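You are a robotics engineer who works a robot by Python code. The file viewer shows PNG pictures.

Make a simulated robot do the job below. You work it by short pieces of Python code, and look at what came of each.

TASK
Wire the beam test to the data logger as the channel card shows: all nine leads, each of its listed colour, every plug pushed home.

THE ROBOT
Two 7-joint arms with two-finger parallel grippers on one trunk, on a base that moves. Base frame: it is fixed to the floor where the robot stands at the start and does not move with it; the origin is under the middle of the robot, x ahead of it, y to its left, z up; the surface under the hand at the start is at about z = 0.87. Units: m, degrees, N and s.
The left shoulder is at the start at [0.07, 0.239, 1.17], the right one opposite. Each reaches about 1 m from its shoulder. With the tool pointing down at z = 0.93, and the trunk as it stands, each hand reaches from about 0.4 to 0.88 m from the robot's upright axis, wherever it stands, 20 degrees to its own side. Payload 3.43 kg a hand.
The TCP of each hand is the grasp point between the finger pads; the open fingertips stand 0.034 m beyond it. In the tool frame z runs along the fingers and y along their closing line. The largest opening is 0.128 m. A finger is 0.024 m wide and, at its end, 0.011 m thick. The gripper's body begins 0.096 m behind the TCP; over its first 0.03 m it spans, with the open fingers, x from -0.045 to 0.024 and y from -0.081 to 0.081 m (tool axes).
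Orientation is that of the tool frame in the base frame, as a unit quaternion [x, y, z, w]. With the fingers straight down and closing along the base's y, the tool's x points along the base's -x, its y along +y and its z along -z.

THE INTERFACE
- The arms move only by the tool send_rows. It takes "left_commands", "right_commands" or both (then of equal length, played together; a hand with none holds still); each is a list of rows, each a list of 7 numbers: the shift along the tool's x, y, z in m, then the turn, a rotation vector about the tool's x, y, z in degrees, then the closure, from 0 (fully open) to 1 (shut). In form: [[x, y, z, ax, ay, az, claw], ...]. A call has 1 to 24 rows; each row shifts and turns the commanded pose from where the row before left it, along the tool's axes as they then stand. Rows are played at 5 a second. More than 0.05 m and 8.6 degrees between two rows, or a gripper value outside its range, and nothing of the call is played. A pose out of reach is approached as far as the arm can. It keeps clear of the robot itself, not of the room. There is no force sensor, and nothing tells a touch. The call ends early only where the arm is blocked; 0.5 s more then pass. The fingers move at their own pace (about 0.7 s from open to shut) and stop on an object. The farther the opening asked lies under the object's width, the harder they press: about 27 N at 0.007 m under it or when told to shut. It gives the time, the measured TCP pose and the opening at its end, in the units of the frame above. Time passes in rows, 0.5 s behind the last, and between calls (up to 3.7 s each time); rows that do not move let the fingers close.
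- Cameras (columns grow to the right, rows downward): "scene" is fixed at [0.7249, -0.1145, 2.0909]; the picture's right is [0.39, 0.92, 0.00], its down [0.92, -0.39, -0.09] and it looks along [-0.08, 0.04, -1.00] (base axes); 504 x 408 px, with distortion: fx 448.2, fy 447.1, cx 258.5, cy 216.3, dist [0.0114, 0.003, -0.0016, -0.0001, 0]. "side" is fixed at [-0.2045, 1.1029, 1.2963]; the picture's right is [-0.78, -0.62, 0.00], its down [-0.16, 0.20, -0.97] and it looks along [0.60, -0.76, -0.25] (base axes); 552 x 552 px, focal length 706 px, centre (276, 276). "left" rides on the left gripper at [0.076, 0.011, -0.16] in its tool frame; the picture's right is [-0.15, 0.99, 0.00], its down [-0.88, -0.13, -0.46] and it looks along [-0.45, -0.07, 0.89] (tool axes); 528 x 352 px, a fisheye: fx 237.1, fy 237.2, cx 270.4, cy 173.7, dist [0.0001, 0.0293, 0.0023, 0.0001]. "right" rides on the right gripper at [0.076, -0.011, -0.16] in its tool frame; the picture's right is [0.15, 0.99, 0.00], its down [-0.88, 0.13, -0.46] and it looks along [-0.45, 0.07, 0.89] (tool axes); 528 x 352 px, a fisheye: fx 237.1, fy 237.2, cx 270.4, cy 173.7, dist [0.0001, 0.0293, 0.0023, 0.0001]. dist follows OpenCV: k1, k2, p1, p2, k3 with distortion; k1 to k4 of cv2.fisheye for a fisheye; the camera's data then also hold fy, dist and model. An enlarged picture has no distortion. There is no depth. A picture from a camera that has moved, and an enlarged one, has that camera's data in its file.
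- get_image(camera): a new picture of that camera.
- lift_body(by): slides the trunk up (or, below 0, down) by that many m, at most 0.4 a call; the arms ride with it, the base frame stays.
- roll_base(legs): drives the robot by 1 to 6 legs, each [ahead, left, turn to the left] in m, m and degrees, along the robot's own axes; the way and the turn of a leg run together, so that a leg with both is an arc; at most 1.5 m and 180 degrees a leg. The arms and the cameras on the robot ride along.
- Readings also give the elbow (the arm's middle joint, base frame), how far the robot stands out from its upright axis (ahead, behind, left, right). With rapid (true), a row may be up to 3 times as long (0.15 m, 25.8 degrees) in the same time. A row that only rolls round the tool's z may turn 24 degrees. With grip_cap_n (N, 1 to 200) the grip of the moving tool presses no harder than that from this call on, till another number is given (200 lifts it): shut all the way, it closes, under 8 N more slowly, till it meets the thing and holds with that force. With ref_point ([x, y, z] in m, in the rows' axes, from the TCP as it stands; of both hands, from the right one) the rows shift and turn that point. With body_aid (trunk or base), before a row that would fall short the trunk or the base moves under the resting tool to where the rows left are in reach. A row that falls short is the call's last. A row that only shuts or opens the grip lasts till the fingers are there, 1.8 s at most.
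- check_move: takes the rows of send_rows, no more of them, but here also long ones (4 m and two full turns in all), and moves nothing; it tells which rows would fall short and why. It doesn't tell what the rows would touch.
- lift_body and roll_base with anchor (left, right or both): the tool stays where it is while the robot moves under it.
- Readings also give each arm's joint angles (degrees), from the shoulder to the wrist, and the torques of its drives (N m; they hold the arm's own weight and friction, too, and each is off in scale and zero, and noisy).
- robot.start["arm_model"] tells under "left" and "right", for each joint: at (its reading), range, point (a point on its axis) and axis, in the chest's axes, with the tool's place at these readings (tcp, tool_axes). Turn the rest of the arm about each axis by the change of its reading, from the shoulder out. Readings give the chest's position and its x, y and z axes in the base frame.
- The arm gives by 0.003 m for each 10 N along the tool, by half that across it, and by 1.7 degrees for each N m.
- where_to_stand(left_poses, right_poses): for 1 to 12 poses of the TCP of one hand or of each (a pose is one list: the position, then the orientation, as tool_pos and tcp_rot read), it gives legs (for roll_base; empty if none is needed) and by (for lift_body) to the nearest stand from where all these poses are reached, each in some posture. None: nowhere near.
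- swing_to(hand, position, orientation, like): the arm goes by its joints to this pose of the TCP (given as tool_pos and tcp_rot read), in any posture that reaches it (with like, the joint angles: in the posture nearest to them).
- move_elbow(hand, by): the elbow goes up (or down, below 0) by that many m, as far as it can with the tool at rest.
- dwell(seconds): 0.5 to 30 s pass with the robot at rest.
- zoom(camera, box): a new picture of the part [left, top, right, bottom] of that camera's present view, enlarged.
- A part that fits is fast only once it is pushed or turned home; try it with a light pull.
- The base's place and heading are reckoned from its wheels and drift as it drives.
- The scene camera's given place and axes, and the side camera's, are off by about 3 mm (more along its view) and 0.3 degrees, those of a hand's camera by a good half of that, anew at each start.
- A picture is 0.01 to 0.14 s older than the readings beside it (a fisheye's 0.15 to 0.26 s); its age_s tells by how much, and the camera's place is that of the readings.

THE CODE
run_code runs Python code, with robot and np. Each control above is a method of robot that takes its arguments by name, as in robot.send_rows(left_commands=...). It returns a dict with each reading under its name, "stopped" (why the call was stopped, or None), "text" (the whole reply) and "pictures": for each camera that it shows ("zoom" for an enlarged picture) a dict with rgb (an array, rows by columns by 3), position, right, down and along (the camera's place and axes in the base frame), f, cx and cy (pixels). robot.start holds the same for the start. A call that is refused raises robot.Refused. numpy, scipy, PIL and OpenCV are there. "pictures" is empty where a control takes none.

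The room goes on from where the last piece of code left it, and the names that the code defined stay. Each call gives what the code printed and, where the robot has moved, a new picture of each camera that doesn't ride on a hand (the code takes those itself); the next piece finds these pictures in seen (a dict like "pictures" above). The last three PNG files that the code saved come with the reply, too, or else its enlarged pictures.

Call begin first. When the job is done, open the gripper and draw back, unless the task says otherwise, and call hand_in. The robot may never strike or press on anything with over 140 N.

Request:
begin()

```text
The code runs in /workdir/runs/start0.
time_s: 0.0
left_tool_pos: [0.5194, 0.0533, 1.2212]
left_tcp_rot: [-0.001, 1.0, 0.0, 0.0]
left_gripper_width: 0.1279
left_joint angles: [110.7, 20.3, -72.1, 96.7, -66.4, 111.3, -96.0]
left_joint torques: [26.69, 1.22, 8.4, -1.98, -0.4, -0.01, 0.03]
left_elbow: [0.4521, 0.3577, 1.3256]
right_tool_pos: [0.434, -0.2905, 1.2116]
right_tcp_rot: [0.0, 1.0, 0.001, 0.0]
right_gripper_width: 0.128
right_joint angles: [113.5, 54.0, -70.9, 117.9, -57.4, 115.1, -106.2]
right_joint torques: [18.6, -7.36, 9.54, -4.29, -0.01, 0.04, -0.22]
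right_elbow: [0.3194, -0.5681, 1.2908]
trunk travel left (down, up): [-0.65, 0.29]
robot x, y, heading: [0.0001, 0.001, -0.1]
stands out: [0.568, 0.299, 0.433, 0.648]
chest position: [0.0043, -0.0008, 1.1702]
chest axes: [[1.0, 0.0, -0.0039], [0.0, 1.0, 0.001], [0.0039, -0.001, 1.0]]
at 0 s; pictures: scene, side
```

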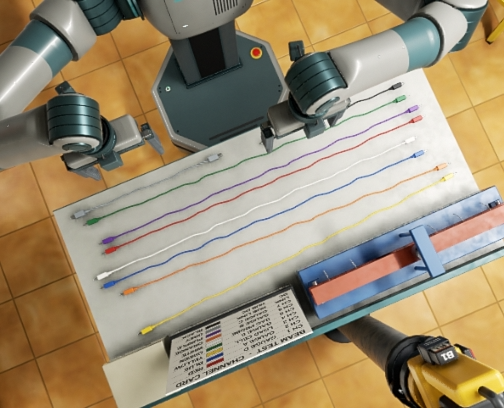

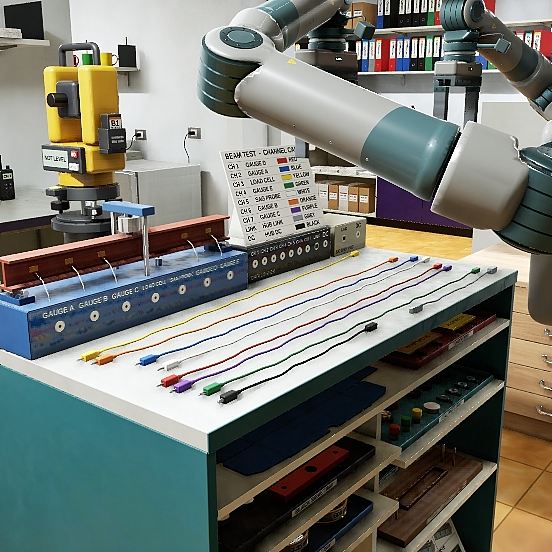

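```python
import json
from PIL import Image
print({k:(v if k not in('pictures','text') else '') for k,v in robot.start.items()})
def save(p,name):
    Image.fromarray(p['rgb']).save(name)
r=robot.zoom(camera='side',box=[210,140,370,300]); save(r['pictures']['zoom'],'a.png'); print(r['text'])
r=robot.get_image(camera='left'); save(r['pictures']['left'],'b.png'); print({k:v for k,v in r['pictures']['left'].items() if k!='rgb'})
r=robot.get_image(camera='right'); save(r['pictures']['right'],'c.png')
```

```text
{'stopped': None, 'text': '', 'time_s': 0.0, 'left_tool_pos': [0.5194, 0.0533, 1.2212], 'left_tcp_rot': [-0.001, 1.0, 0.0, 0.0], 'left_gripper_width': 0.1279, 'left_joint angles': [110.7, 20.3, -72.1, 96.7, -66.4, 111.3, -96.0], 'left_joint torques': [26.69, 1.22, 8.4, -1.98, -0.4, -0.01, 0.03], 'left_elbow': [0.4521, 0.3577, 1.3256], 'right_tool_pos': [0.434, -0.2905, 1.2116], 'right_tcp_rot': [0.0, 1.0, 0.001, 0.0], 'right_gripper_width': 0.128, 'right_joint angles': [113.5, 54.0, -70.9, 117.9, -57.4, 115.1, -106.2], 'right_joint torques': [18.6, -7.36, 9.54, -4.29, -0.01, 0.04, -0.22], 'right_elbow': [0.3194, -0.5681, 1.2908], 'trunk travel left (down, up)': [-0.65, 0.29], 'robot x, y, heading': [0.0001, 0.001, -0.1], 'stands out': [0.568, 0.299, 0.433, 0.648], 'chest position': [0.0043, -0.0008, 1.1702], 'chest axes': [[1.0, 0.0, -0.0039], [0.0, 1.0, 0.001], [0.0039, -0.001, 1.0]], 'pictures': '', 'arm_model': {'left': {'at': [110.67, 20.32, -72.07, 96.68, -66.4, 111.27, -95.97], 'range': [[-66.0, 170.0], [-23.0, 147.0], [-147.0, 147.0], [2.0, 144.0], [-164.0, 164.0], [-115.0, 115.0], [-172.0, 172.0]], 'point': [[0.0655, 0.1645, 0.0004], [0.0655, 0.2406, 0.0004], [0.1781, 0.2853, 0.0433], [0.4473, 0.3604, 0.1568], [0.4867, 0.2686, 0.2084], [0.5086, 0.0566, 0.2919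], [0.509, 0.0565, 0.2369]], 'axis': [[0.0, -1.0, 0.001], [-0.3566, 0.0009, 0.9342], [-0.8761, -0.3476, -0.3341], [0.4392, -0.2896, -0.8504], [-0.0956, 0.9262, -0.3648], [0.9944, 0.1054, 0.0069], [-0.0071, 0.0014, 1.0]], 'slides': [False, False, False, False, False, False, False], 'tcp': [0.5103, 0.0562, 0.0559], 'tool_axes': [[-1.0, -0.0013, -0.0071], [-0.0013, 1.0, -0.0014], [0.0071, -0.0014, -1.0]]}, 'right': {'at': [113.54, 54.02, -70.89, 117.87, -57.36, 115.13, -106.25], 'range': [[-66.0, 170.0], [-23.0, 147.0], [-147.0, 147.0], [2.0, 144.0], [-164.0, 164.0], [-115.0, 115.0], [-172.0, 172.0]], 'point': [[0.0655, -0.1621, 0.0008], [0.0655, -0.2383, 0.0009], [0.1346, -0.3422, 0.0314], [0.3144, -0.5667, 0.1224], [0.3656, -0.4879, 0.1844], [0.4229, -0.2888, 0.2818], [0.4233, -0.2889, 0.2268]], 'axis': [[0.0, -1.0, 0.001], [0.4029, -0.0009, -0.9153], [0.5378, -0.809, 0.2375], [-0.6231, -0.1916, 0.7583], [0.2506, 0.8695, 0.4256], [-0.96, 0.28, -0.0068], [0.0068, -0.0009, -1.0]], 'slides': [False, False, False, False, False, False, False], 'tcp': [0.4245, -0.2891, 0.0458], 'tool_axes': [[-1.0, 0.0002, -0.0068], [0.0002, 1.0, -0.0009], [0.0068, -0.0009, -1.0]]}}}
3.45 times; it has an f, cx and cy of its own
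{'position': array([0.4441, 0.0642, 1.3808]), 'right': array([0.1454, 0.9894, 0.0015]), 'down': array([ 0.8809, -0.1301,  0.4551]), 'along': array([ 0.4505, -0.0649, -0.8904]), 'f': 237.1, 'cx': 270.4, 'cy': 173.7, 'fy': 237.2, 'dist': array([0.0001, 0.0293, 0.0023, 0.0001]), 'model': 'fisheye', 'age_s': 0.211}
at 0 s; pictures: a.png, b.png, c.png
```

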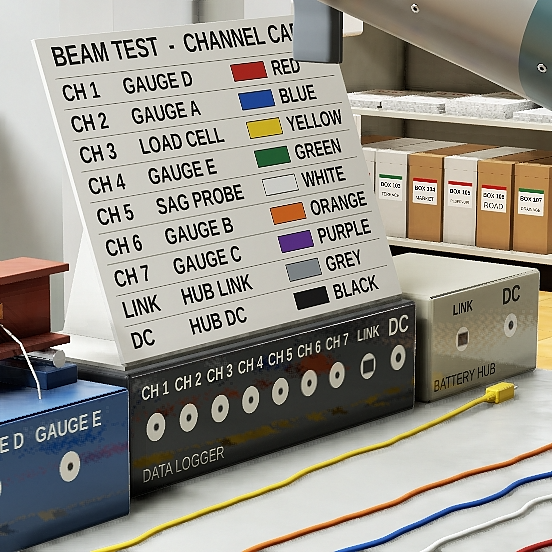

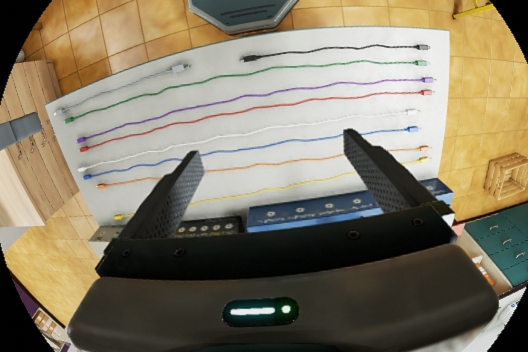

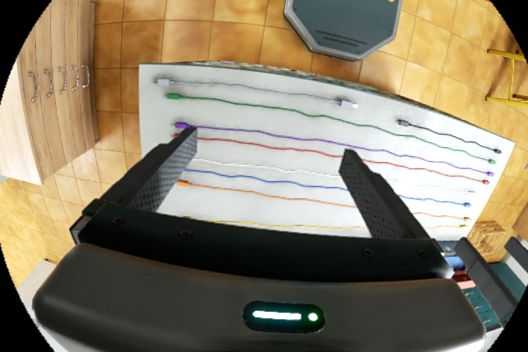

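```python
r=robot.zoom(camera='side',box=[0,220,260,400]); save(r['pictures']['zoom'],'a.png'); print(r['text'])
r=robot.zoom(camera='side',box=[70,320,250,420]); save(r['pictures']['zoom'],'b.png'); print(r['text'])
r=robot.zoom(camera='side',box=[340,230,510,345]); save(r['pictures']['zoom'],'c.png'); print(r['text'])
```

```text
2.12 times; it has an f, cx and cy of its own
3.07 times; it has an f, cx and cy of its own
3.25 times; it has an f, cx and cy of its own
at 0 s; pictures: a.png, b.png, c.png
```

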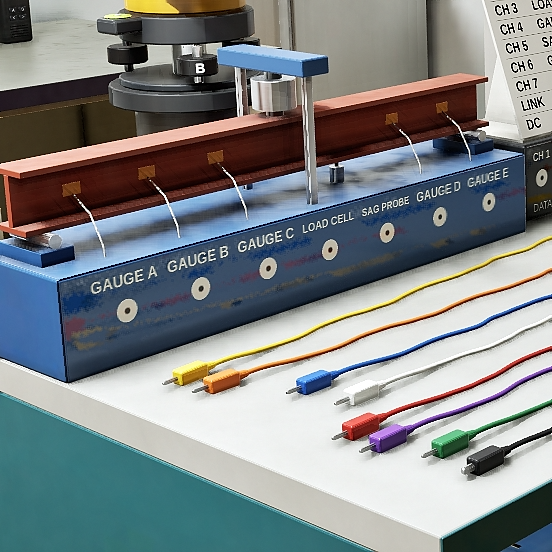

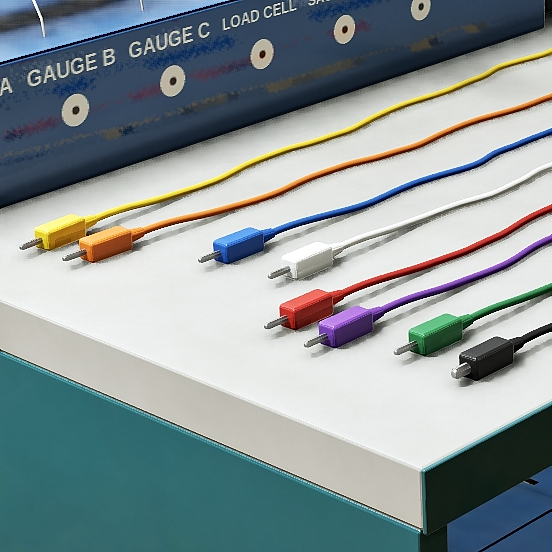

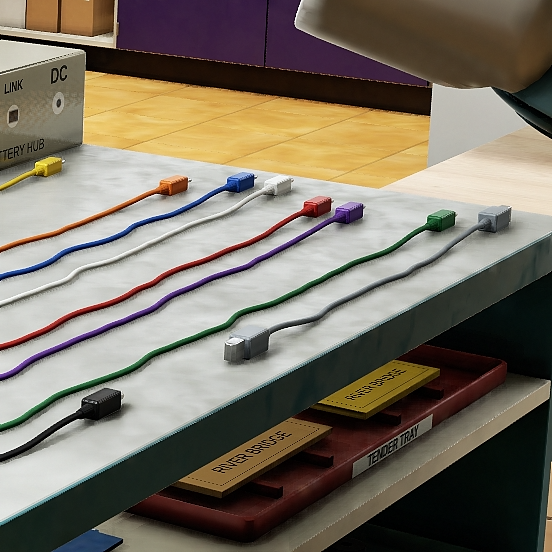

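```python
r=robot.zoom(camera='scene',box=[50,190,210,350]); save(r['pictures']['zoom'],'a.png'); print(r['text'])
r=robot.zoom(camera='scene',box=[340,65,480,205]); save(r['pictures']['zoom'],'b.png'); print(r['text'])
r=robot.zoom(camera='scene',box=[90,170,504,408]); save(r['pictures']['zoom'],'c.png'); print(r['text'])
print({k:v for k,v in r['pictures']['zoom'].items() if k!='rgb'})
print({k:v for k,v in robot.start['pictures']['scene'].items() if k!='rgb'})
```

```text
2.55 times; it has an f, cx and cy of its own
2.92 times; it has an f, cx and cy of its own
1.22 times; it has an f, cx and cy of its own
{'position': array([ 0.7249, -0.1145,  2.0909]), 'right': array([0.3923, 0.9198, 0.    ]), 'down': array([ 0.916 , -0.3907, -0.0907]), 'along': array([-0.0834,  0.0356, -0.9959]), 'f': 547.2, 'cx': 205.2, 'cy': 143.3, 'age_s': 0.017}
{'position': array([ 0.7249, -0.1145,  2.0909]), 'right': array([0.3923, 0.9198, 0.    ]), 'down': array([ 0.916 , -0.3907, -0.0907]), 'along': array([-0.0834,  0.0356, -0.9959]), 'f': 448.2, 'cx': 258.5, 'cy': 216.3, 'fy': 447.1, 'dist': array([ 0.0114,  0.003 , -0.0016, -0.0001,  0.    ]), 'model': 'radial', 'age_s': 0.017}
at 0 s; pictures: a.png, b.png, c.png
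```

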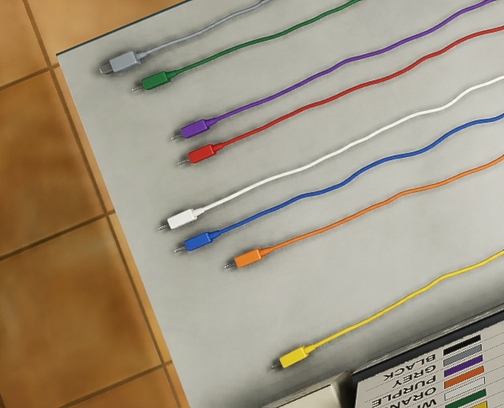

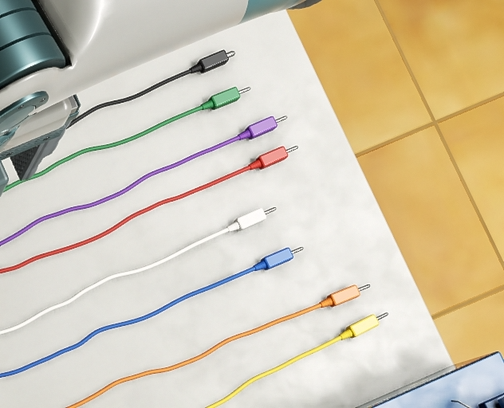

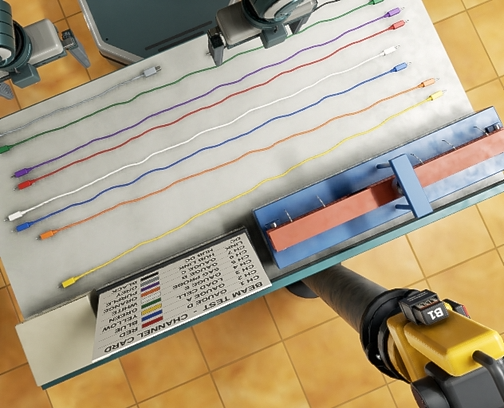

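```python
import cv2
from scipy.spatial.transform import Rotation as Rot
from PIL import ImageDraw
np.set_printoptions(precision=4,suppress=True,linewidth=150)
def camR(p): return np.array([p['right'],p['down'],p['along']],float)
def proj(p,P):
    P=np.asarray(P,float); sh=P.shape[:-1]; P=P.reshape(-1,3)
    c=(P-np.asarray(p['position']))@camR(p).T
    fx=p['f']; fy=p.get('fy',fx); m=p.get('model')
    if m=='fisheye':
        r=np.hypot(c[:,0],c[:,1]); th=np.arctan2(r,c[:,2]); k=p['dist']
        td=th*(1+k[0]*th**2+k[1]*th**4+k[2]*th**6+k[3]*th**8)
        s=td/np.maximum(r,1e-12); x=c[:,0]*s; y=c[:,1]*s
    else:
        x=c[:,0]/c[:,2]; y=c[:,1]/c[:,2]
        if m=='radial':
            k1,k2,p1,p2,k3=p['dist']; r2=x*x+y*y; f=1+k1*r2+k2*r2**2+k3*r2**3
            x,y=x*f+2*p1*x*y+p2*(r2+2*x*x), y*f+p1*(r2+2*y*y)+2*p2*x*y
    return np.stack([fx*x+p['cx'],fy*y+p['cy']],-1).reshape(sh+(2,))
def ray(p,uv):
    fx=p['f']; fy=p.get('fy',fx); m=p.get('model')
    x=(uv[0]-p['cx'])/fx; y=(uv[1]-p['cy'])/fy
    if m=='fisheye':
        td=np.hypot(x,y); th=td; k=p['dist']
        for i in range(30):
            g=th*(1+k[0]*th**2+k[1]*th**4+k[2]*th**6+k[3]*th**8)-td
            dg=1+3*k[0]*th**2+5*k[1]*th**4+7*k[2]*th**6+9*k[3]*th**8
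            th-=g/dg
        s=np.sin(th)/max(td,1e-12); d=np.array([x*s,y*s,np.cos(th)])
    elif m=='radial':
        u=cv2.undistortPoints(np.array([[[x,y]]],float),np.eye(3),np.asarray(p['dist'],float))[0,0]; d=np.array([u[0],u[1],1])
    else: d=np.array([x,y,1])
    d=d@camR(p); return d/np.linalg.norm(d)
def hit(p,uv,val,ax=2):
    d=ray(p,uv); o=np.asarray(p['position']); return o+d*(val-o[ax])/d[ax]
def tri(obs):
    A=np.zeros((3,3)); b=np.zeros(3)
    for p,uv in obs:
        d=ray(p,uv); M=np.eye(3)-np.outer(d,d); A+=M; b+=M@np.asarray(p['position'])
    X=np.linalg.solve(A,b)
    return X,[np.round(proj(p,X)-np.array(uv),1) for p,uv in obs]
def rect(p,o,ex,ey,nx,ny,res):
    # image: col along ex, row along ey, starting from o
    i,j=np.meshgrid(np.arange(nx),np.arange(ny))
    P=np.asarray(o)+i[...,None]*res*np.asarray(ex)+j[...,None]*res*np.asarray(ey)
    uv=proj(p,P).astype(np.float32)
    return cv2.remap(p['rgb'],uv[...,0],uv[...,1],cv2.INTER_CUBIC)
def topmap(p,z,x0,x1,y0,y1,res,grid=0.05,name=None):
    # up = +x , left = +y
    nx=int((y1-y0)/res); ny=int((x1-x0)/res)
    im=rect(p,[x1,y1,z],[0,-1,0],[-1,0,0],nx,ny,res)
    I=Image.fromarray(im); d=ImageDraw.Draw(I)
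    if grid:
        for x in np.arange(np.ceil(x0/grid)*grid,x1,grid):
            r=(x1-x)/res; d.line([0,r,8,r],fill=(255,0,0)); d.text((10,r-5),'%.3f'%x,fill=(255,0,0))
        for y in np.arange(np.ceil(y0/grid)*grid,y1,grid):
            c=(y1-y)/res; d.line([c,0,c,8],fill=(255,0,0)); d.text((c-12,10),'%.3f'%y,fill=(255,0,0))
    if name: I.save(name)
    return I
S0=robot.start['pictures']['scene']; D0=robot.start['pictures']['side']
topmap(S0,0.877,0.3,1.05,-0.7,0.6,0.001,name='a.png')
zs=robot.zoom(camera='scene',box=[340,65,480,205])['pictures']['zoom']
zd=robot.zoom(camera='side',box=[70,320,250,420])['pictures']['zoom']
for n,a,b in [('yellow',(364,324),(59,231)),('orange',(343,295),(105,243)),('blue',(277,258),(238,245)),('white',(250,219),(307,259)),('red',(271,158),(305,308)),('purple',(260,127),(345,325)),('green',(224,98),(435,332)),('black',(212,62),(487,358))]:
    print(n,tri([(zs,a),(zd,b)]))
```

```text
yellow (array([0.7217, 0.4436, 0.8791]), [array([-7.1, -1.7]), array([-11.8,  -3. ])])
orange (array([0.6892, 0.4381, 0.8782]), [array([-6.5, -1.7]), array([-11.1,  -2.6])])
blue (array([0.6323, 0.3962, 0.8779]), [array([-6.5, -2. ]), array([-11.6,  -2.2])])
white (array([0.5881, 0.3884, 0.8784]), [array([-6.5, -2.2]), array([-12.1,  -1.9])])
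red (array([0.5424, 0.4322, 0.8775]), [array([-6.2, -2. ]), array([-12.1,  -1.9])])
purple (array([0.5109, 0.4353, 0.878 ]), [array([-5.9, -2. ]), array([-12. ,  -1.6])])
green (array([0.4711, 0.4154, 0.8782]), [array([-6.3, -2.5]), array([-13.3,  -1.4])])
black (array([0.4338, 0.4202, 0.8769]), [array([-6.5, -2.7]), array([-14.3,  -1.2])])
at 0 s; pictures: a.png
```

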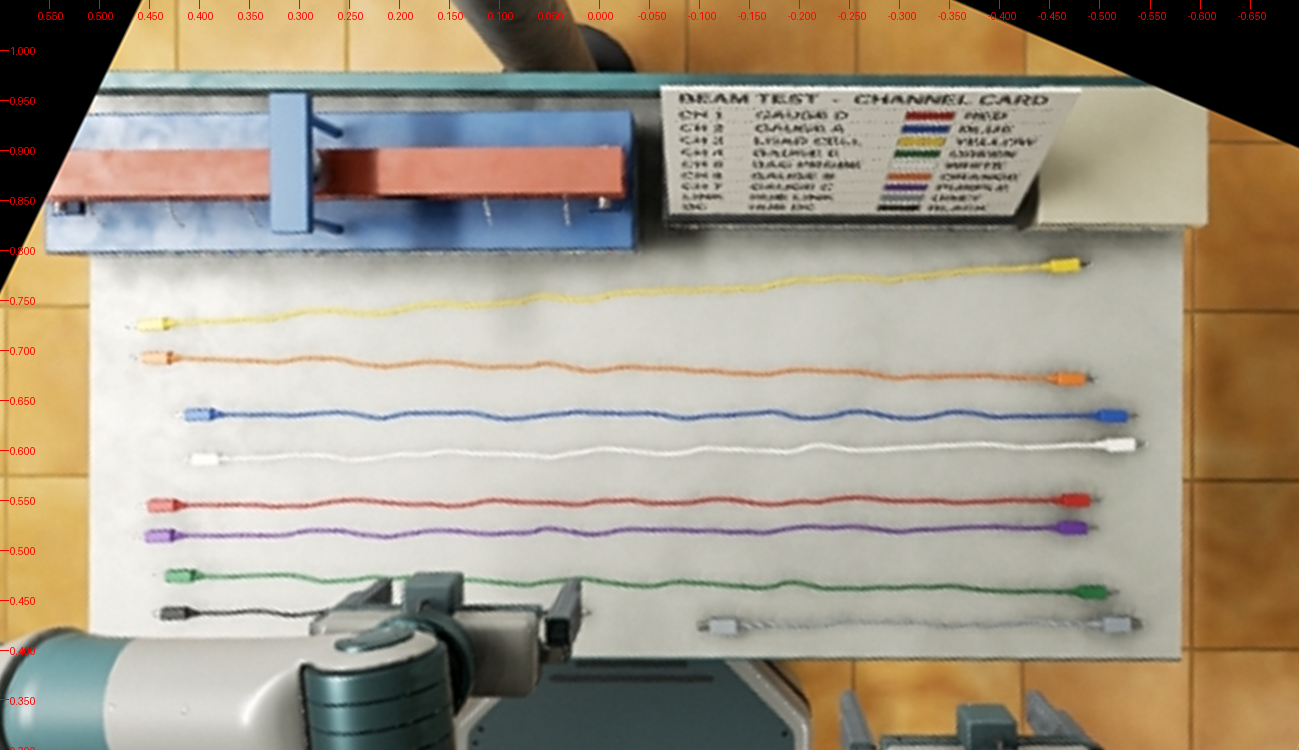

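```python
import time
from scipy.spatial.transform import Slerp
ST={'last':robot.start}
GR={'left':0.0,'right':0.0}
def ori(yaw,tilt,roll=0):
    y=np.radians(yaw); t=np.radians(tilt)
    d=np.array([np.cos(y),np.sin(y),0]); Z=np.sin(t)*d-np.cos(t)*np.array([0,0,1.]); Y=np.array([-np.sin(y),np.cos(y),0]); X=np.cross(Y,Z)
    R=np.stack([X,Y,Z],1)
    return Rot.from_rotvec(d*np.radians(roll)).as_matrix()@R
def pose(h,r=None):
    r=r or ST['last']
    return np.array(r[h+'_tool_pos'],float),Rot.from_quat(r[h+'_tcp_rot']).as_matrix()
def mkrows(p0,R0,p1,R1,claw,step=0.04,astep=7.5,n=None):
    w=Rot.from_matrix(R0.T@R1).as_rotvec()
    if n is None: n=int(max(1,np.ceil(np.linalg.norm(p1-p0)/step-1e-9),np.ceil(np.degrees(np.linalg.norm(w))/astep-1e-9)))
    rows=[]
    for k in range(n):
        Rk=R0@Rot.from_rotvec(w*k/n).as_matrix()
        rows.append([float(a) for a in list(Rk.T@(p1-p0)/n)+list(np.degrees(w)/n)]+[float(claw)])
    return rows
def chk(h,wps):
    p,R=pose(h); rows=[]
    for p1,R1 in wps:
        p1=np.array(p1,float); rows+=mkrows(p,R,p1,R1,GR[h],n=1); p,R=p1,R1
    r=robot.check_move(**{h+'_commands':rows}); return r['text']
print(chk('left',[([0.6,0.25,1.05],ori(0,30)),([0.76,0.45,0.935],ori(0,30)),([0.76,0.0,0.935],ori(0,30)),([0.72,0.42,0.92],ori(90,30)),([0.43,0.40,0.92],ori(90,30))]))
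print(chk('right',[([0.6,-0.25,1.05],ori(0,30)),([0.78,-0.08,0.935],ori(0,30)),([0.78,-0.55,0.935],ori(0,30)),([0.78,-0.45,0.92],ori(-90,30)),([0.43,-0.50,0.92],ori(-90,30)),([0.43,-0.13,0.92],ori(90,30))]))
```

```text
every row is in reach
right hand would fall short: row 6 (row 6: joint 4 at its end (1 is at the shoulder); short by 0.301 m and 146.0 degrees; another posture of the arm reaches the last pose; with body_aid the robot looks for a place from which the rows are in reach)
at 0 s; pictures: scene, side
```

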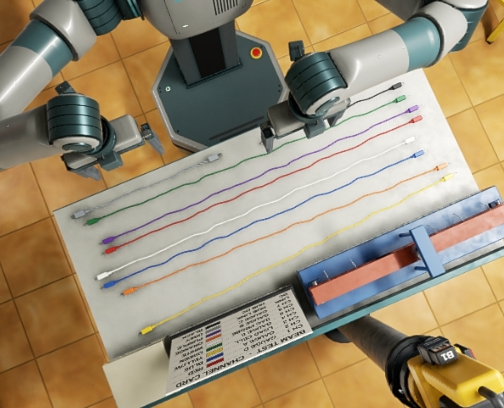

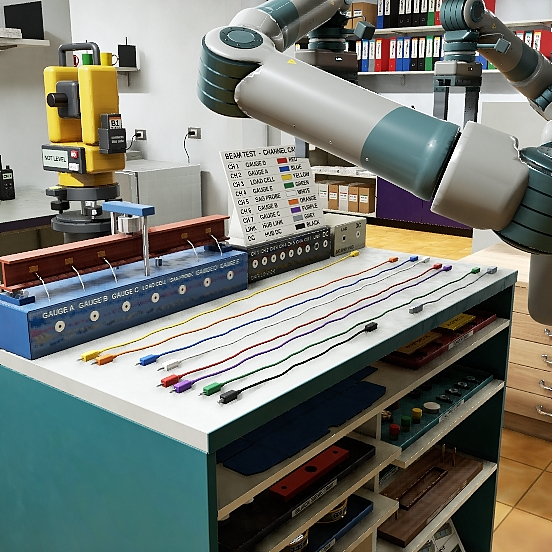

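```python
def send(**kw):
    r=robot.send_rows(**kw); ST['last']=r
    if r['stopped']: print('STOPPED:',r['stopped'])
    return r
def go(h,wps,claw=None,step=0.04,astep=7.5,verbose=True,**kw):
    if claw is not None: GR[h]=claw
    p,R=pose(h); rows=[]
    for p1,R1 in wps:
        p1=np.array(p1,float); R1=R if R1 is None else R1
        rows+=mkrows(p,R,p1,R1,GR[h],step,astep); p,R=p1,R1
    for i in range(0,len(rows),24):
        r=send(**{h+'_commands':rows[i:i+24]},**kw)
        if r['stopped']: break
    pm,Rm=pose(h)
    if verbose: print(h,'at',pm,'err mm',np.round((pm-p)*1000,1),'deg',np.round(np.degrees(Rot.from_matrix(Rm@R.T).as_rotvec()),2),'w',r[h+'_gripper_width'],'t',r['time_s'])
    return r
r=go('left',[([0.62,0.25,1.12],ori(0,20)),([0.68,0.25,1.0],ori(0,30))])
print(r['text']); print(r['pictures'].keys())
r=go('right',[([0.6,-0.27,1.12],ori(0,20)),([0.68,-0.25,1.0],ori(0,30))])
def img(c): return robot.get_image(camera=c)['pictures'][c]
def zm(c,box): return robot.zoom(camera=c,box=[float(b) for b in box])['pictures']['zoom']
pl=img('left'); pr=img('right'); save(pl,'a.png'); save(pr,'b.png')
```

```text
left at [0.68   0.2524 0.9996] err mm [ 0.   2.4 -0.4] deg [-0.02  0.2  -0.36] w 0.1279 t 3.5
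time_s: 3.5
left_tool_pos: [0.68, 0.2524, 0.9996]
left_tcp_rot: [0.003, 0.966, -0.001, 0.257]
left_gripper_width: 0.1279
left_joint angles: [95.4, 48.5, -91.7, 111.6, -112.9, 77.5, -114.4]
left_joint torques: [25.23, -0.07, 10.85, -0.16, -0.8, -0.21, 0.04]
left_elbow: [0.378, 0.5399, 1.1974]
right_tool_pos: [0.4332, -0.2914, 1.2098]
right_tcp_rot: [0.0, 1.0, 0.001, 0.0]
right_gripper_width: 0.128
right_joint angles: [113.4, 54.1, -70.9, 117.9, -57.4, 115.0, -106.3]
right_joint torques: [18.71, -7.28, 9.6, -4.1, 0.01, 0.05, -0.22]
right_elbow: [0.3178, -0.568, 1.2919]
left joints allow a turn about the tool's z of: [60.0, -310.0]
trunk travel left (down, up): [-0.65, 0.29]
robot x, y, heading: [0.0001, 0.001, -0.1]
stands out: [0.708, 0.299, 0.61, 0.647]
chest position: [0.0056, -0.0005, 1.1705]
chest axes: [[1.0, 0.0, -0.0037], [0.0, 1.0, 0.0002], [0.0037, -0.0002, 1.0]]
dict_keys([])
right at [ 0.6804 -0.2497  1.0019] err mm [0.4 0.3 1.9] deg [ 0.06 -0.02 -0.22] w 0.128 t 6.5
at 6 s; pictures: scene, side, a.png, b.png
```

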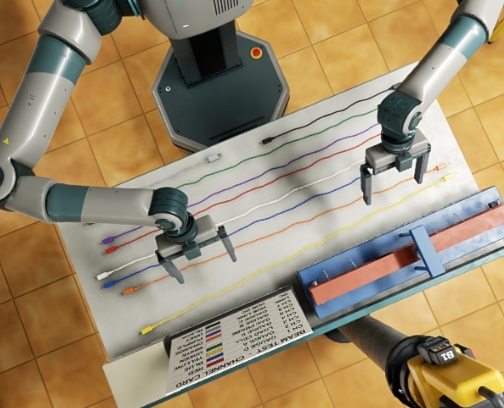

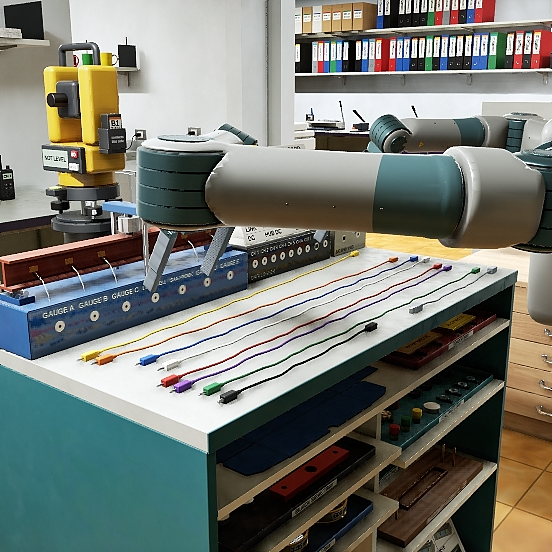

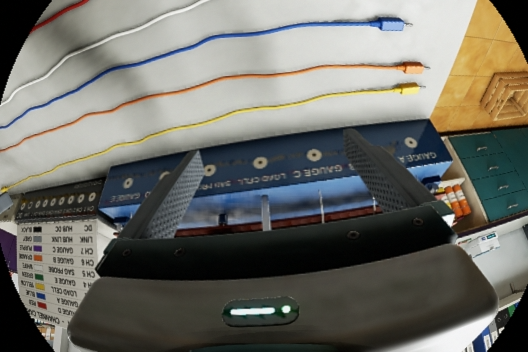

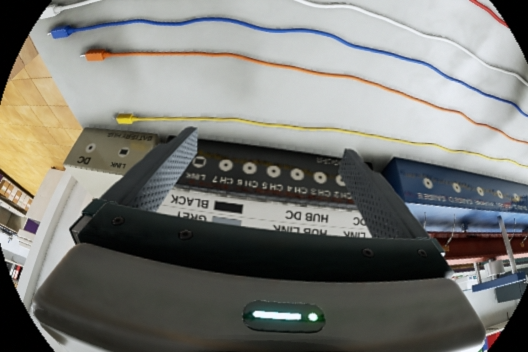

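```python
def info(p): return {k:v for k,v in p.items() if k!='rgb'}
z1=zm('right',[180,130,360,250]); print(info(z1),z1['rgb'].shape); Image.fromarray(z1['rgb'][::-1,::-1]).resize((1056,704),Image.BICUBIC).save('a.png')
print(info(pr))
z2=zm('right',[70,115,160,175]); print(info(z2)); Image.fromarray(z2['rgb'][::-1,::-1]).resize((1056,704),Image.BICUBIC).save('b.png')
z3=zm('side',[130,220,250,310]); save(z3,'c.png')
```

```text
{'position': array([ 0.5331, -0.259 ,  1.1018]), 'right': array([-0.1236,  0.9897, -0.0721]), 'down': array([0.5352, 0.1276, 0.835 ]), 'along': array([ 0.8356,  0.0647, -0.5455]), 'f': 638.2, 'cx': 265.2, 'cy': 214.5, 'age_s': 0.222} (528, 528, 3)
{'position': array([ 0.5331, -0.259 ,  1.1018]), 'right': array([-0.1236,  0.9897, -0.0721]), 'down': array([0.5352, 0.1276, 0.835 ]), 'along': array([ 0.8356,  0.0647, -0.5455]), 'f': 237.1, 'cx': 270.4, 'cy': 173.7, 'fy': 237.2, 'dist': array([0.0001, 0.0293, 0.0023, 0.0001]), 'model': 'fisheye', 'age_s': 0.222}
{'position': array([ 0.5331, -0.259 ,  1.1018]), 'right': array([-0.1236,  0.9897, -0.0721]), 'down': array([0.5352, 0.1276, 0.835 ]), 'along': array([ 0.8356,  0.0647, -0.5455]), 'f': 844.2, 'cx': 951.6, 'cy': 400.0, 'age_s': 0.222}
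at 6 s; pictures: a.png, b.png, c.png
```

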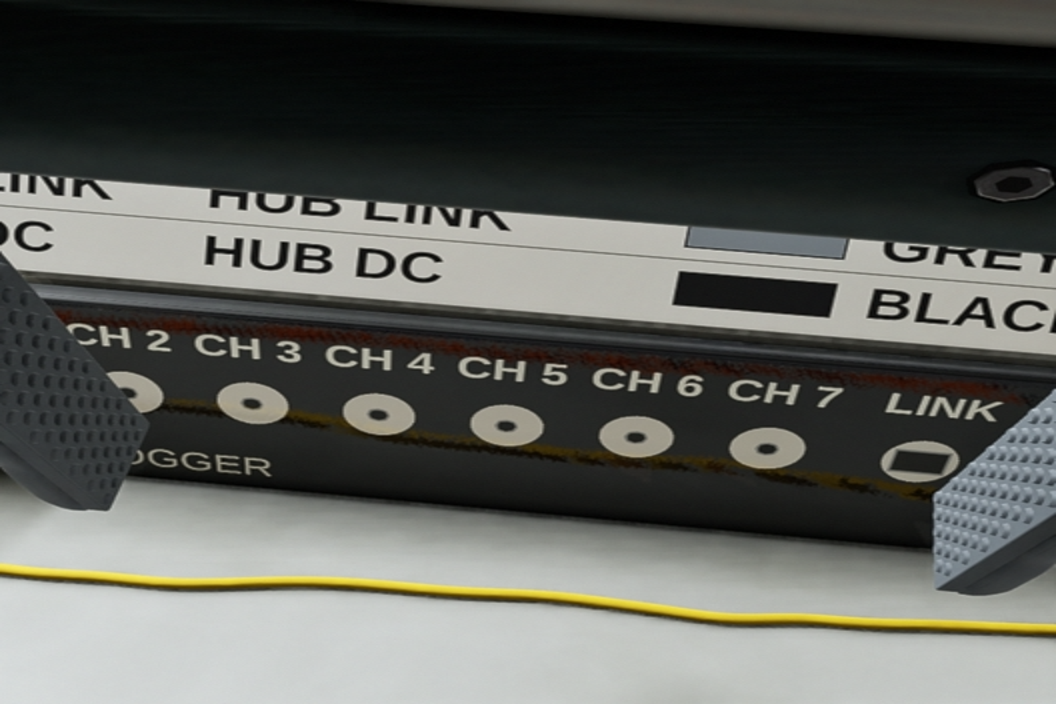

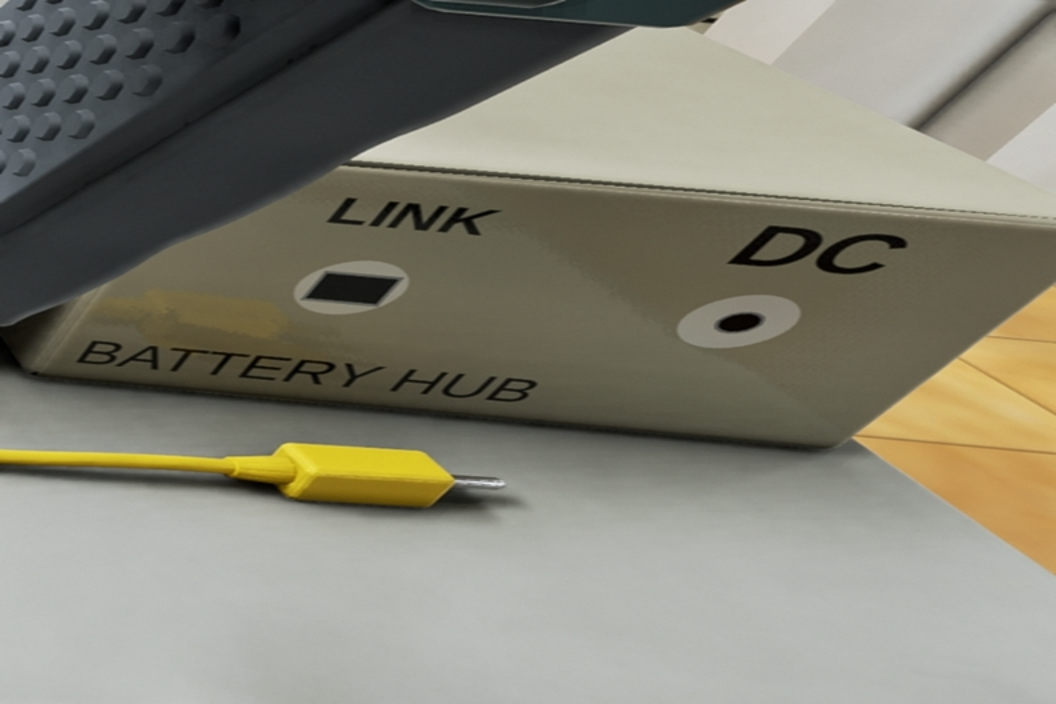

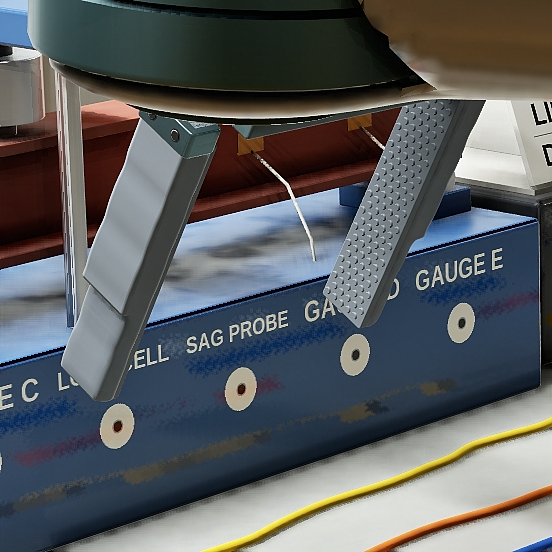

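```python
def panel(p,x,y0,y1,z0,z1,res,grid=0.02,name=None):
    nx=int((y1-y0)/res); ny=int((z1-z0)/res)
    im=rect(p,[x,y1,z1],[0,-1,0],[0,0,-1],nx,ny,res)
    I=Image.fromarray(im); d=ImageDraw.Draw(I)
    if grid:
        for z in np.arange(np.ceil(z0/grid)*grid,z1,grid):
            r=(z1-z)/res; d.line([0,r,8,r],fill=(255,0,0)); d.text((10,r-5),'%.3f'%z,fill=(255,0,0))
        for y in np.arange(np.ceil(y0/grid)*grid,y1,grid):
            c=(y1-y)/res; d.line([c,0,c,8],fill=(255,0,0)); d.text((c-12,10),'%.2f'%y,fill=(255,0,0))
    if name: I.save(name)
    return I
def vstack(ims,name):
    W=max(i.width for i in ims); H=sum(i.height for i in ims); o=Image.new('RGB',(W,H)); y=0
    for i in ims: o.paste(i,(0,y)); y+=i.height
    o.save(name); return o
def hstack(ims,name=None):
    W=sum(i.width for i in ims); H=max(i.height for i in ims); o=Image.new('RGB',(W,H)); x=0
    for i in ims: o.paste(i,(x,0)); x+=i.width
    if name: o.save(name)
    return o
zd1=zm('side',[200,200,380,300])
vstack([panel(pr,0.815,-0.6,0.05,0.85,0.97,0.0005),panel(zd1,0.815,-0.6,0.05,0.85,0.97,0.0005),panel(pl,0.815,-0.6,0.05,0.85,0.97,0.0005)],'a.png')
vstack([panel(pl,0.795,-0.1,0.55,0.85,0.97,0.0005),panel(D0,0.795,-0.1,0.55,0.85,0.97,0.0005),panel(pr,0.795,-0.1,0.55,0.85,0.97,0.0005)],'b.png')
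```

```text
at 6 s; pictures: a.png, b.png
```

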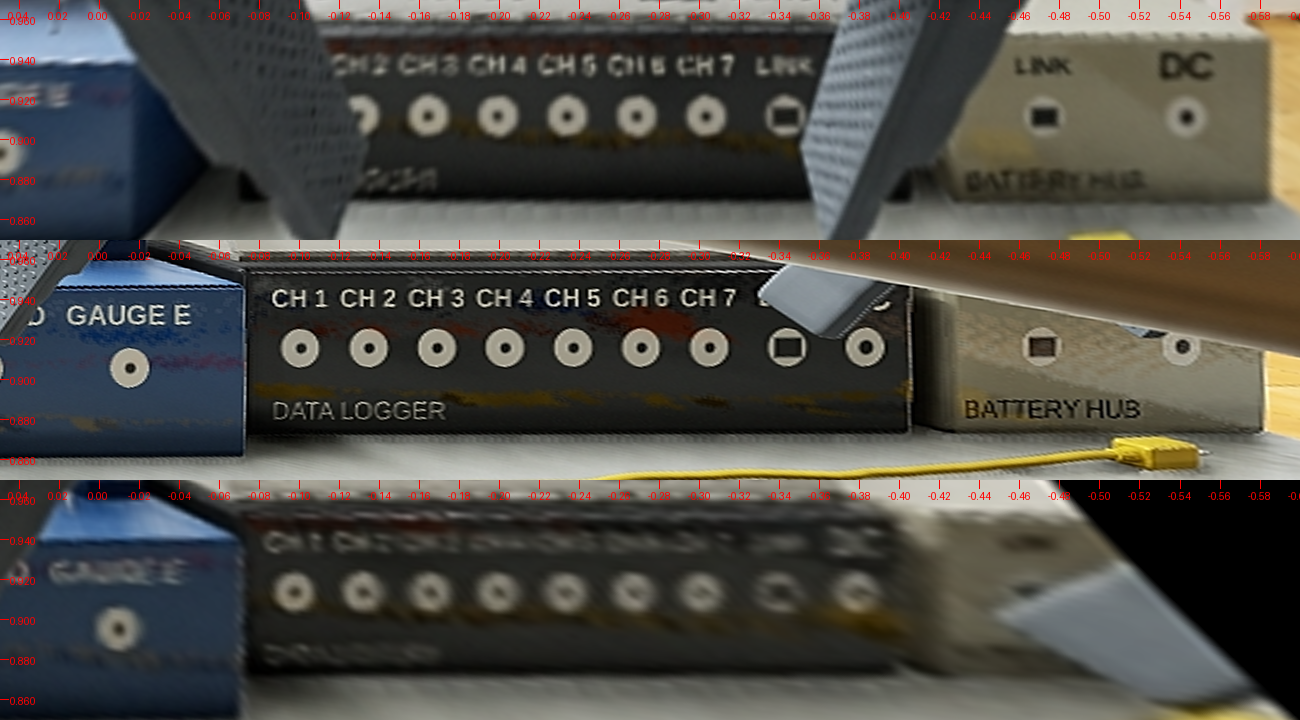

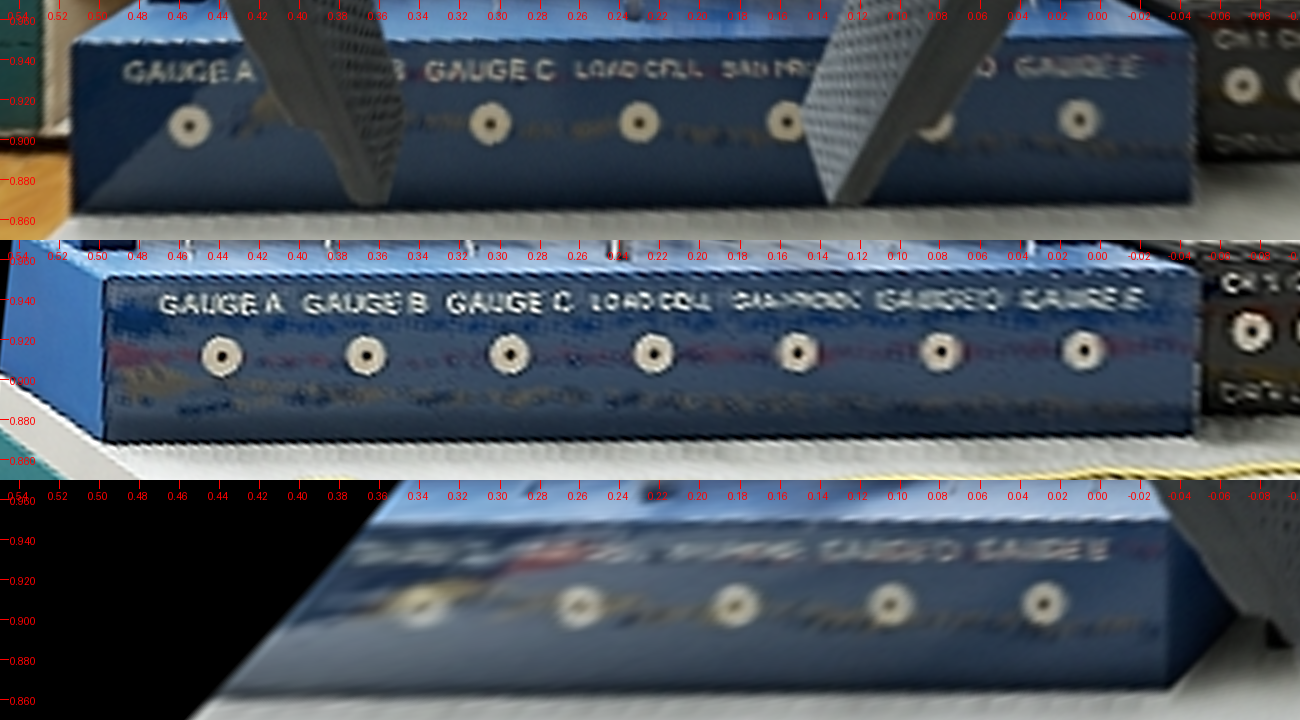

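```python
from scipy.optimize import least_squares
from scipy import ndimage as ndi
SK={}
for i in range(7): SK['CH%d'%(i+1)]=np.array([0.813,-0.097-0.034*i,0.914])
SK['LINK']=np.array([0.813,-0.341,0.914]); SK['DC']=np.array([0.813,-0.380,0.914]); SK['HLINK']=np.array([0.813,-0.470,0.914]); SK['HDC']=np.array([0.813,-0.540,0.914])
for n,y in zip(['A','B','C','LC','SP','D','E'],[0.448,0.376,0.303,0.230,0.158,0.086,0.014]): SK[n]=np.array([0.787,y,0.913])
def zoom_at(h,P,half=45,base=None):
    base=base or img(h)
    u,v=proj(base,P)
    H,W=base['rgb'].shape[:2]
    l=min(max(u-half,0),W-2*half); t=min(max(v-half,0),H-2*half)
    return zm(h,[l,t,l+2*half,t+2*half])
def det_sock(p,S,span=0.018,res=0.0001,dbg=None,r0=0.01):
    n=int(2*span/res)
    o=np.array([S[0],S[1]+span,S[2]+span])
    uv=proj(p,S); H,W=p['rgb'].shape[:2]
    if not(0<uv[0]<W and 0<uv[1]<H): return None
    im=rect(p,o,[0,-1,0],[0,0,-1],n,n,res); g=im.astype(float).mean(2)
    gs=ndi.gaussian_filter(g,2)
    R=r0/res
    m=int(R*1.15); yy,xx=np.mgrid[-m:m+1,-m:m+1]; rr=np.hypot(xx,yy)
    T=np.where((rr<R)&(rr>0.3*R),1.0,0.0).astype(np.float32)
    pad=40; gp=np.pad(gs,pad,mode='edge').astype(np.float32)
    c=cv2.matchTemplate(gp,T,cv2.TM_CCOEFF_NORMED); j,i=np.unravel_index(c.argmax(),c.shape); cx,cy=i+m-pad,j+m-pad
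    ang=np.linspace(0,2*np.pi,120,endpoint=False)
    for it in range(2):
        rs=np.arange(R*0.82,R*1.18,0.5)
        X=cx+np.outer(np.cos(ang),rs); Y=cy+np.outer(np.sin(ang),rs)
        v=ndi.map_coordinates(gs,[Y,X],order=1,mode='nearest'); d=-np.gradient(v,axis=1); d=ndi.gaussian_filter1d(d,2,axis=1)
        k=d.argmax(1); st=d.max(1); px=cx+np.cos(ang)*rs[k]; py=cy+np.sin(ang)*rs[k]
        def f(q): 
            a=np.arctan2(py-q[1],px-q[0]); return np.hypot(px-q[0],py-q[1])-q[2]-q[3]*np.cos(2*a)-q[4]*np.sin(2*a)
        s=least_squares(f,[cx,cy,R,0,0],loss='cauchy',f_scale=1.0); cx,cy=s.x[:2]
    inl=(np.abs(s.fun)<2).mean()
    P=o+np.array([0,-cx*res,-cy*res])
    if dbg is not None:
        I=Image.fromarray(im); dr=ImageDraw.Draw(I); r=s.x[2]; dr.ellipse([cx-r,cy-r,cx+r,cy+r],outline=(255,0,0)); dr.line([cx-5,cy,cx+5,cy],fill=(0,255,0)); dr.line([cx,cy-5,cx,cy+5],fill=(0,255,0)); dbg.append(I)
    return dict(P=P,uv=proj(p,P),r=s.x[2]*res,inl=inl,ell=s.x[3:]*res)
dbg=[]
for n in ['CH3','CH4','CH5','CH6']:
    print(n,det_sock(z1,SK[n],dbg=dbg))
d2=[]
for n in ['HLINK','HDC']: print(n,det_sock(z2,SK[n],dbg=d2))
print(det_sock(z1,SK['LINK'],dbg=d2))
t=time.time(); z=zoom_at('left',SK['LC']); print(time.time()-t,z['f']); print(det_sock(z,SK['LC'],dbg=d2))
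vstack([hstack(dbg),hstack(d2)],'a.png')
```

```text
CH3 {'P': array([ 0.813 , -0.164 ,  0.9145]), 'uv': array([401.1468, 224.8233]), 'r': np.float64(0.00977117665090011), 'inl': np.float64(1.0), 'ell': array([-0., -0.])}
CH4 {'P': array([ 0.813 , -0.1985,  0.9144]), 'uv': array([338.0209, 216.5341]), 'r': np.float64(0.009761992011704046), 'inl': np.float64(1.0), 'ell': array([-0., -0.])}
CH5 {'P': array([ 0.813 , -0.2329,  0.9144]), 'uv': array([274.0872, 208.1555]), 'r': np.float64(0.009749001142802078), 'inl': np.float64(1.0), 'ell': array([-0., -0.])}
CH6 {'P': array([ 0.813 , -0.2674,  0.9143]), 'uv': array([209.3408, 199.6482]), 'r': np.float64(0.009747668417997166), 'inl': np.float64(1.0), 'ell': array([-0., -0.])}
HLINK {'P': array([ 0.813 , -0.4593,  0.9231]), 'uv': array([368.3604, 333.7946]), 'r': np.float64(0.010133284226319806), 'inl': np.float64(0.2), 'ell': array([-0.0004, -0.0007])}
HDC {'P': array([ 0.813 , -0.5399,  0.9139]), 'uv': array([158.3838, 286.0572]), 'r': np.float64(0.009691300999216229), 'inl': np.float64(1.0), 'ell': array([-0.,  0.])}
{'P': array([ 0.813 , -0.3412,  0.9142]), 'uv': array([ 67.6069, 181.061 ]), 'r': np.float64(0.009741746695848208), 'inl': np.float64(1.0), 'ell': array([-0., -0.])}
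1.8564631938934326 1343.0
{'P': array([0.787 , 0.2324, 0.9159]), 'uv': array([277.8082, 276.2546]), 'r': np.float64(0.009545264570544028), 'inl': np.float64(0.975), 'ell': array([-0., -0.])}
at 6 s; pictures: a.png
```

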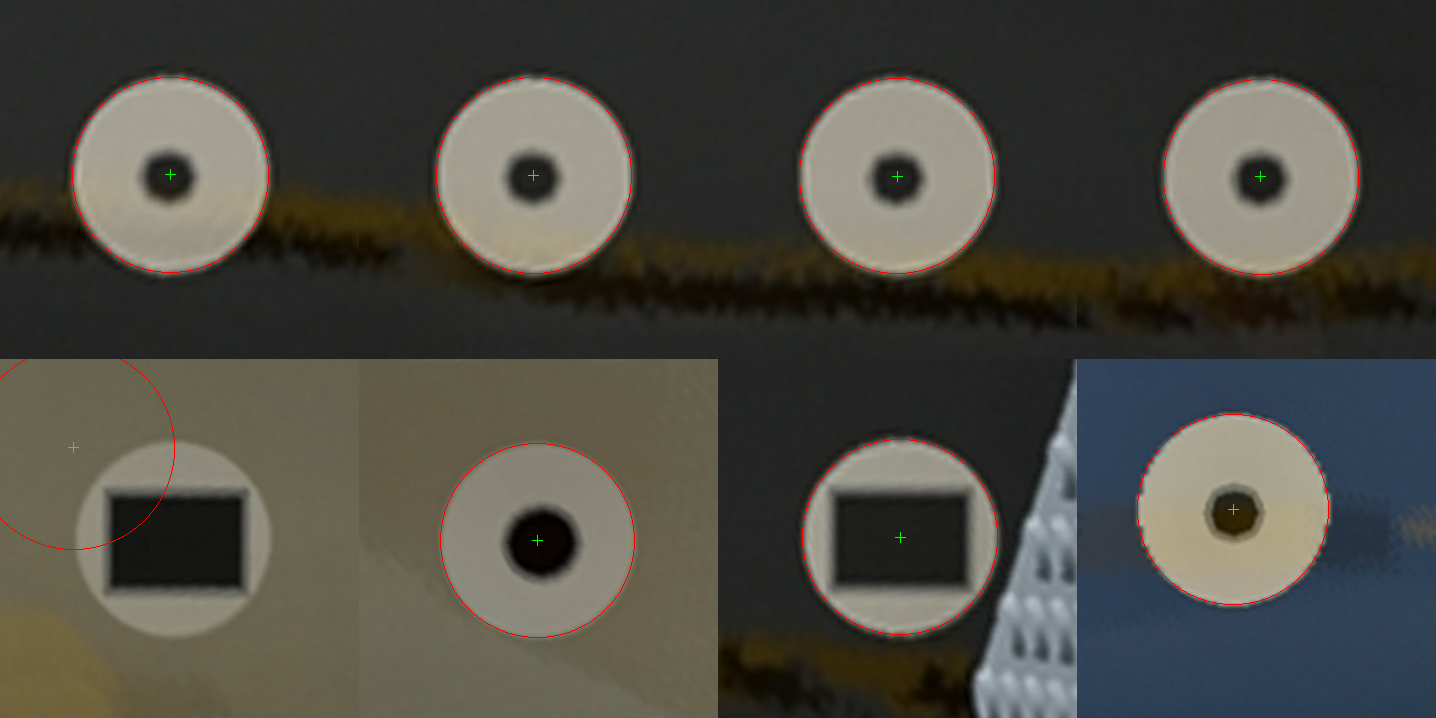

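```python
OBS={'left':[],'right':[]}
def observe(h,names,center,half=70,store=True):
    b=img(h); z=zoom_at(h,center,half,b); out={}
    for n in names:
        uv=proj(z,SK[n]); rpx=0.012*z['f']/np.linalg.norm(SK[n]-z['position'])
        if not(rpx<uv[0]<528-rpx and rpx<uv[1]<528-rpx): continue
        d=det_sock(z,SK[n])
        if d and d['inl']>0.8 and 0.009<d['r']<0.0105: out[n]=d
    v=dict(cam=info(z),det=out,tcp=pose(h),q=ST['last'][h+'_joint angles'],t=ST['last']['time_s'])
    if store: OBS[h].append(v)
    return v,z
def tip2tcp(tip,R): return np.asarray(tip)-0.034*R[:,2]
poses=[([0.70,-0.22,0.98],0,30,0),([0.74,-0.22,0.95],0,30,0),([0.74,-0.17,0.94],0,45,0),([0.72,-0.16,0.96],-25,35,0),([0.72,-0.29,0.96],25,35,0),
       ([0.73,-0.24,0.99],0,18,0),([0.66,-0.22,0.96],0,50,0),([0.72,-0.22,0.97],0,35,20),([0.72,-0.22,0.97],0,35,-20),([0.75,-0.12,0.95],0,30,0),([0.75,-0.30,0.95],0,30,0)]
names=['CH%d'%i for i in range(1,8)]+['LINK','DC','HDC']
t=time.time()
for p,yw,tl,rl in poses:
    R=ori(yw,tl,rl); go('right',[(p,R)])
    c=np.array([0.813,p[1]+np.tan(np.radians(yw))*(0.813-p[0]),0.914])
    v,z=observe('right',names,c)
    print('   ',{k:np.round(d['P'][1:]*1000,1).tolist() for k,d in v['det'].items()})
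print(time.time()-t)
```

```text
right at [ 0.6988 -0.2196  0.9815] err mm [-1.2  0.4  1.5] deg [-0.06 -0.02  0.22] w 0.128 t 7.4
    {'CH3': [-166.4, 915.2], 'CH4': [-200.6, 915.2], 'CH5': [-234.7, 915.2], 'CH6': [-268.8, 915.2], 'CH7': [-302.9, 915.1]}
right at [ 0.7359 -0.2195  0.9499] err mm [-4.1  0.5 -0.1] deg [0.05 0.09 0.25] w 0.128 t 8.4
    {'CH3': [-165.9, 915.6], 'CH4': [-200.3, 915.6], 'CH5': [-234.6, 915.5], 'CH6': [-269.0, 915.5]}
right at [ 0.7409 -0.169   0.94  ] err mm [0.9 1.  0. ] deg [-0.02  0.23 -0.26] w 0.128 t 9.6
    {'CH2': [-132.0, 915.0], 'CH3': [-166.3, 914.9], 'CH4': [-200.5, 914.9], 'CH5': [-234.7, 914.8]}
right at [ 0.7251 -0.1617  0.9585] err mm [ 5.1 -1.7 -1.5] deg [ 0.07 -0.33 -0.03] w 0.128 t 11.0
    {'CH2': [-130.8, 914.7], 'CH3': [-165.1, 914.5], 'CH4': [-199.4, 914.3], 'CH5': [-233.8, 914.2], 'CH6': [-268.1, 914.0]}
right at [ 0.7176 -0.291   0.9607] err mm [-2.4 -1.   0.7] deg [-0.26  0.23  0.26] w 0.128 t 13.0
    {'CH3': [-164.9, 914.3], 'CH4': [-199.4, 914.4], 'CH5': [-233.9, 914.5], 'CH6': [-268.3, 914.6], 'CH7': [-302.6, 914.7]}
right at [ 0.733  -0.2375  0.9903] err mm [3.  2.5 0.3] deg [ 0.07  0.05 -0.45] w 0.128 t 14.5
    {'CH3': [-166.6, 916.4], 'CH4': [-200.9, 916.4], 'CH5': [-235.2, 916.3], 'CH6': [-269.6, 916.2], 'CH7': [-303.9, 916.2]}
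right at [ 0.6581 -0.2198  0.9595] err mm [-1.9  0.2 -0.5] deg [ 0.15 -0.21 -0.06] w 0.128 t 16.1
    {'CH2': [-130.9, 913.9], 'CH3': [-165.1, 913.9], 'CH4': [-199.4, 913.8], 'CH5': [-233.6, 913.8], 'CH6': [-267.9, 913.7], 'CH7': [-302.1, 913.6]}
right at [ 0.7187 -0.2224  0.9713] err mm [-1.3 -2.4  1.3] deg [-0.05  0.17 -0.08] w 0.128 t 17.4
    {'CH3': [-165.7, 916.2], 'CH4': [-200.0, 916.1], 'CH5': [-234.3, 915.9], 'CH6': [-268.5, 915.7]}
right at [ 0.721  -0.2193  0.9691] err mm [ 1.   0.7 -0.9] deg [ 0.01 -0.17  0.25] w 0.128 t 19.1
    {'CH3': [-167.5, 914.4], 'CH4': [-201.8, 914.7], 'CH5': [-236.0, 914.9], 'CH6': [-270.2, 915.1], 'CH7': [-304.5, 915.3]}
right at [ 0.7508 -0.1186  0.9481] err mm [ 0.8  1.4 -1.9] deg [ 0.   -0.02  0.  ] w 0.128 t 20.2
    {'CH1': [-96.4, 914.1], 'CH2': [-131.2, 914.0], 'CH3': [-165.6, 913.9]}
right at [ 0.7496 -0.3053  0.9517] err mm [-0.4 -5.3  1.7] deg [0.05 0.09 0.25] w 0.128 t 21.7
    {'CH5': [-236.9, 913.4], 'CH6': [-271.2, 913.4], 'CH7': [-305.5, 913.5], 'LINK': [-344.8, 913.5]}
36.05298066139221
at 22 s; pictures: scene, side, 053_zoom.png, 056_zoom.png, 059_zoom.png
```

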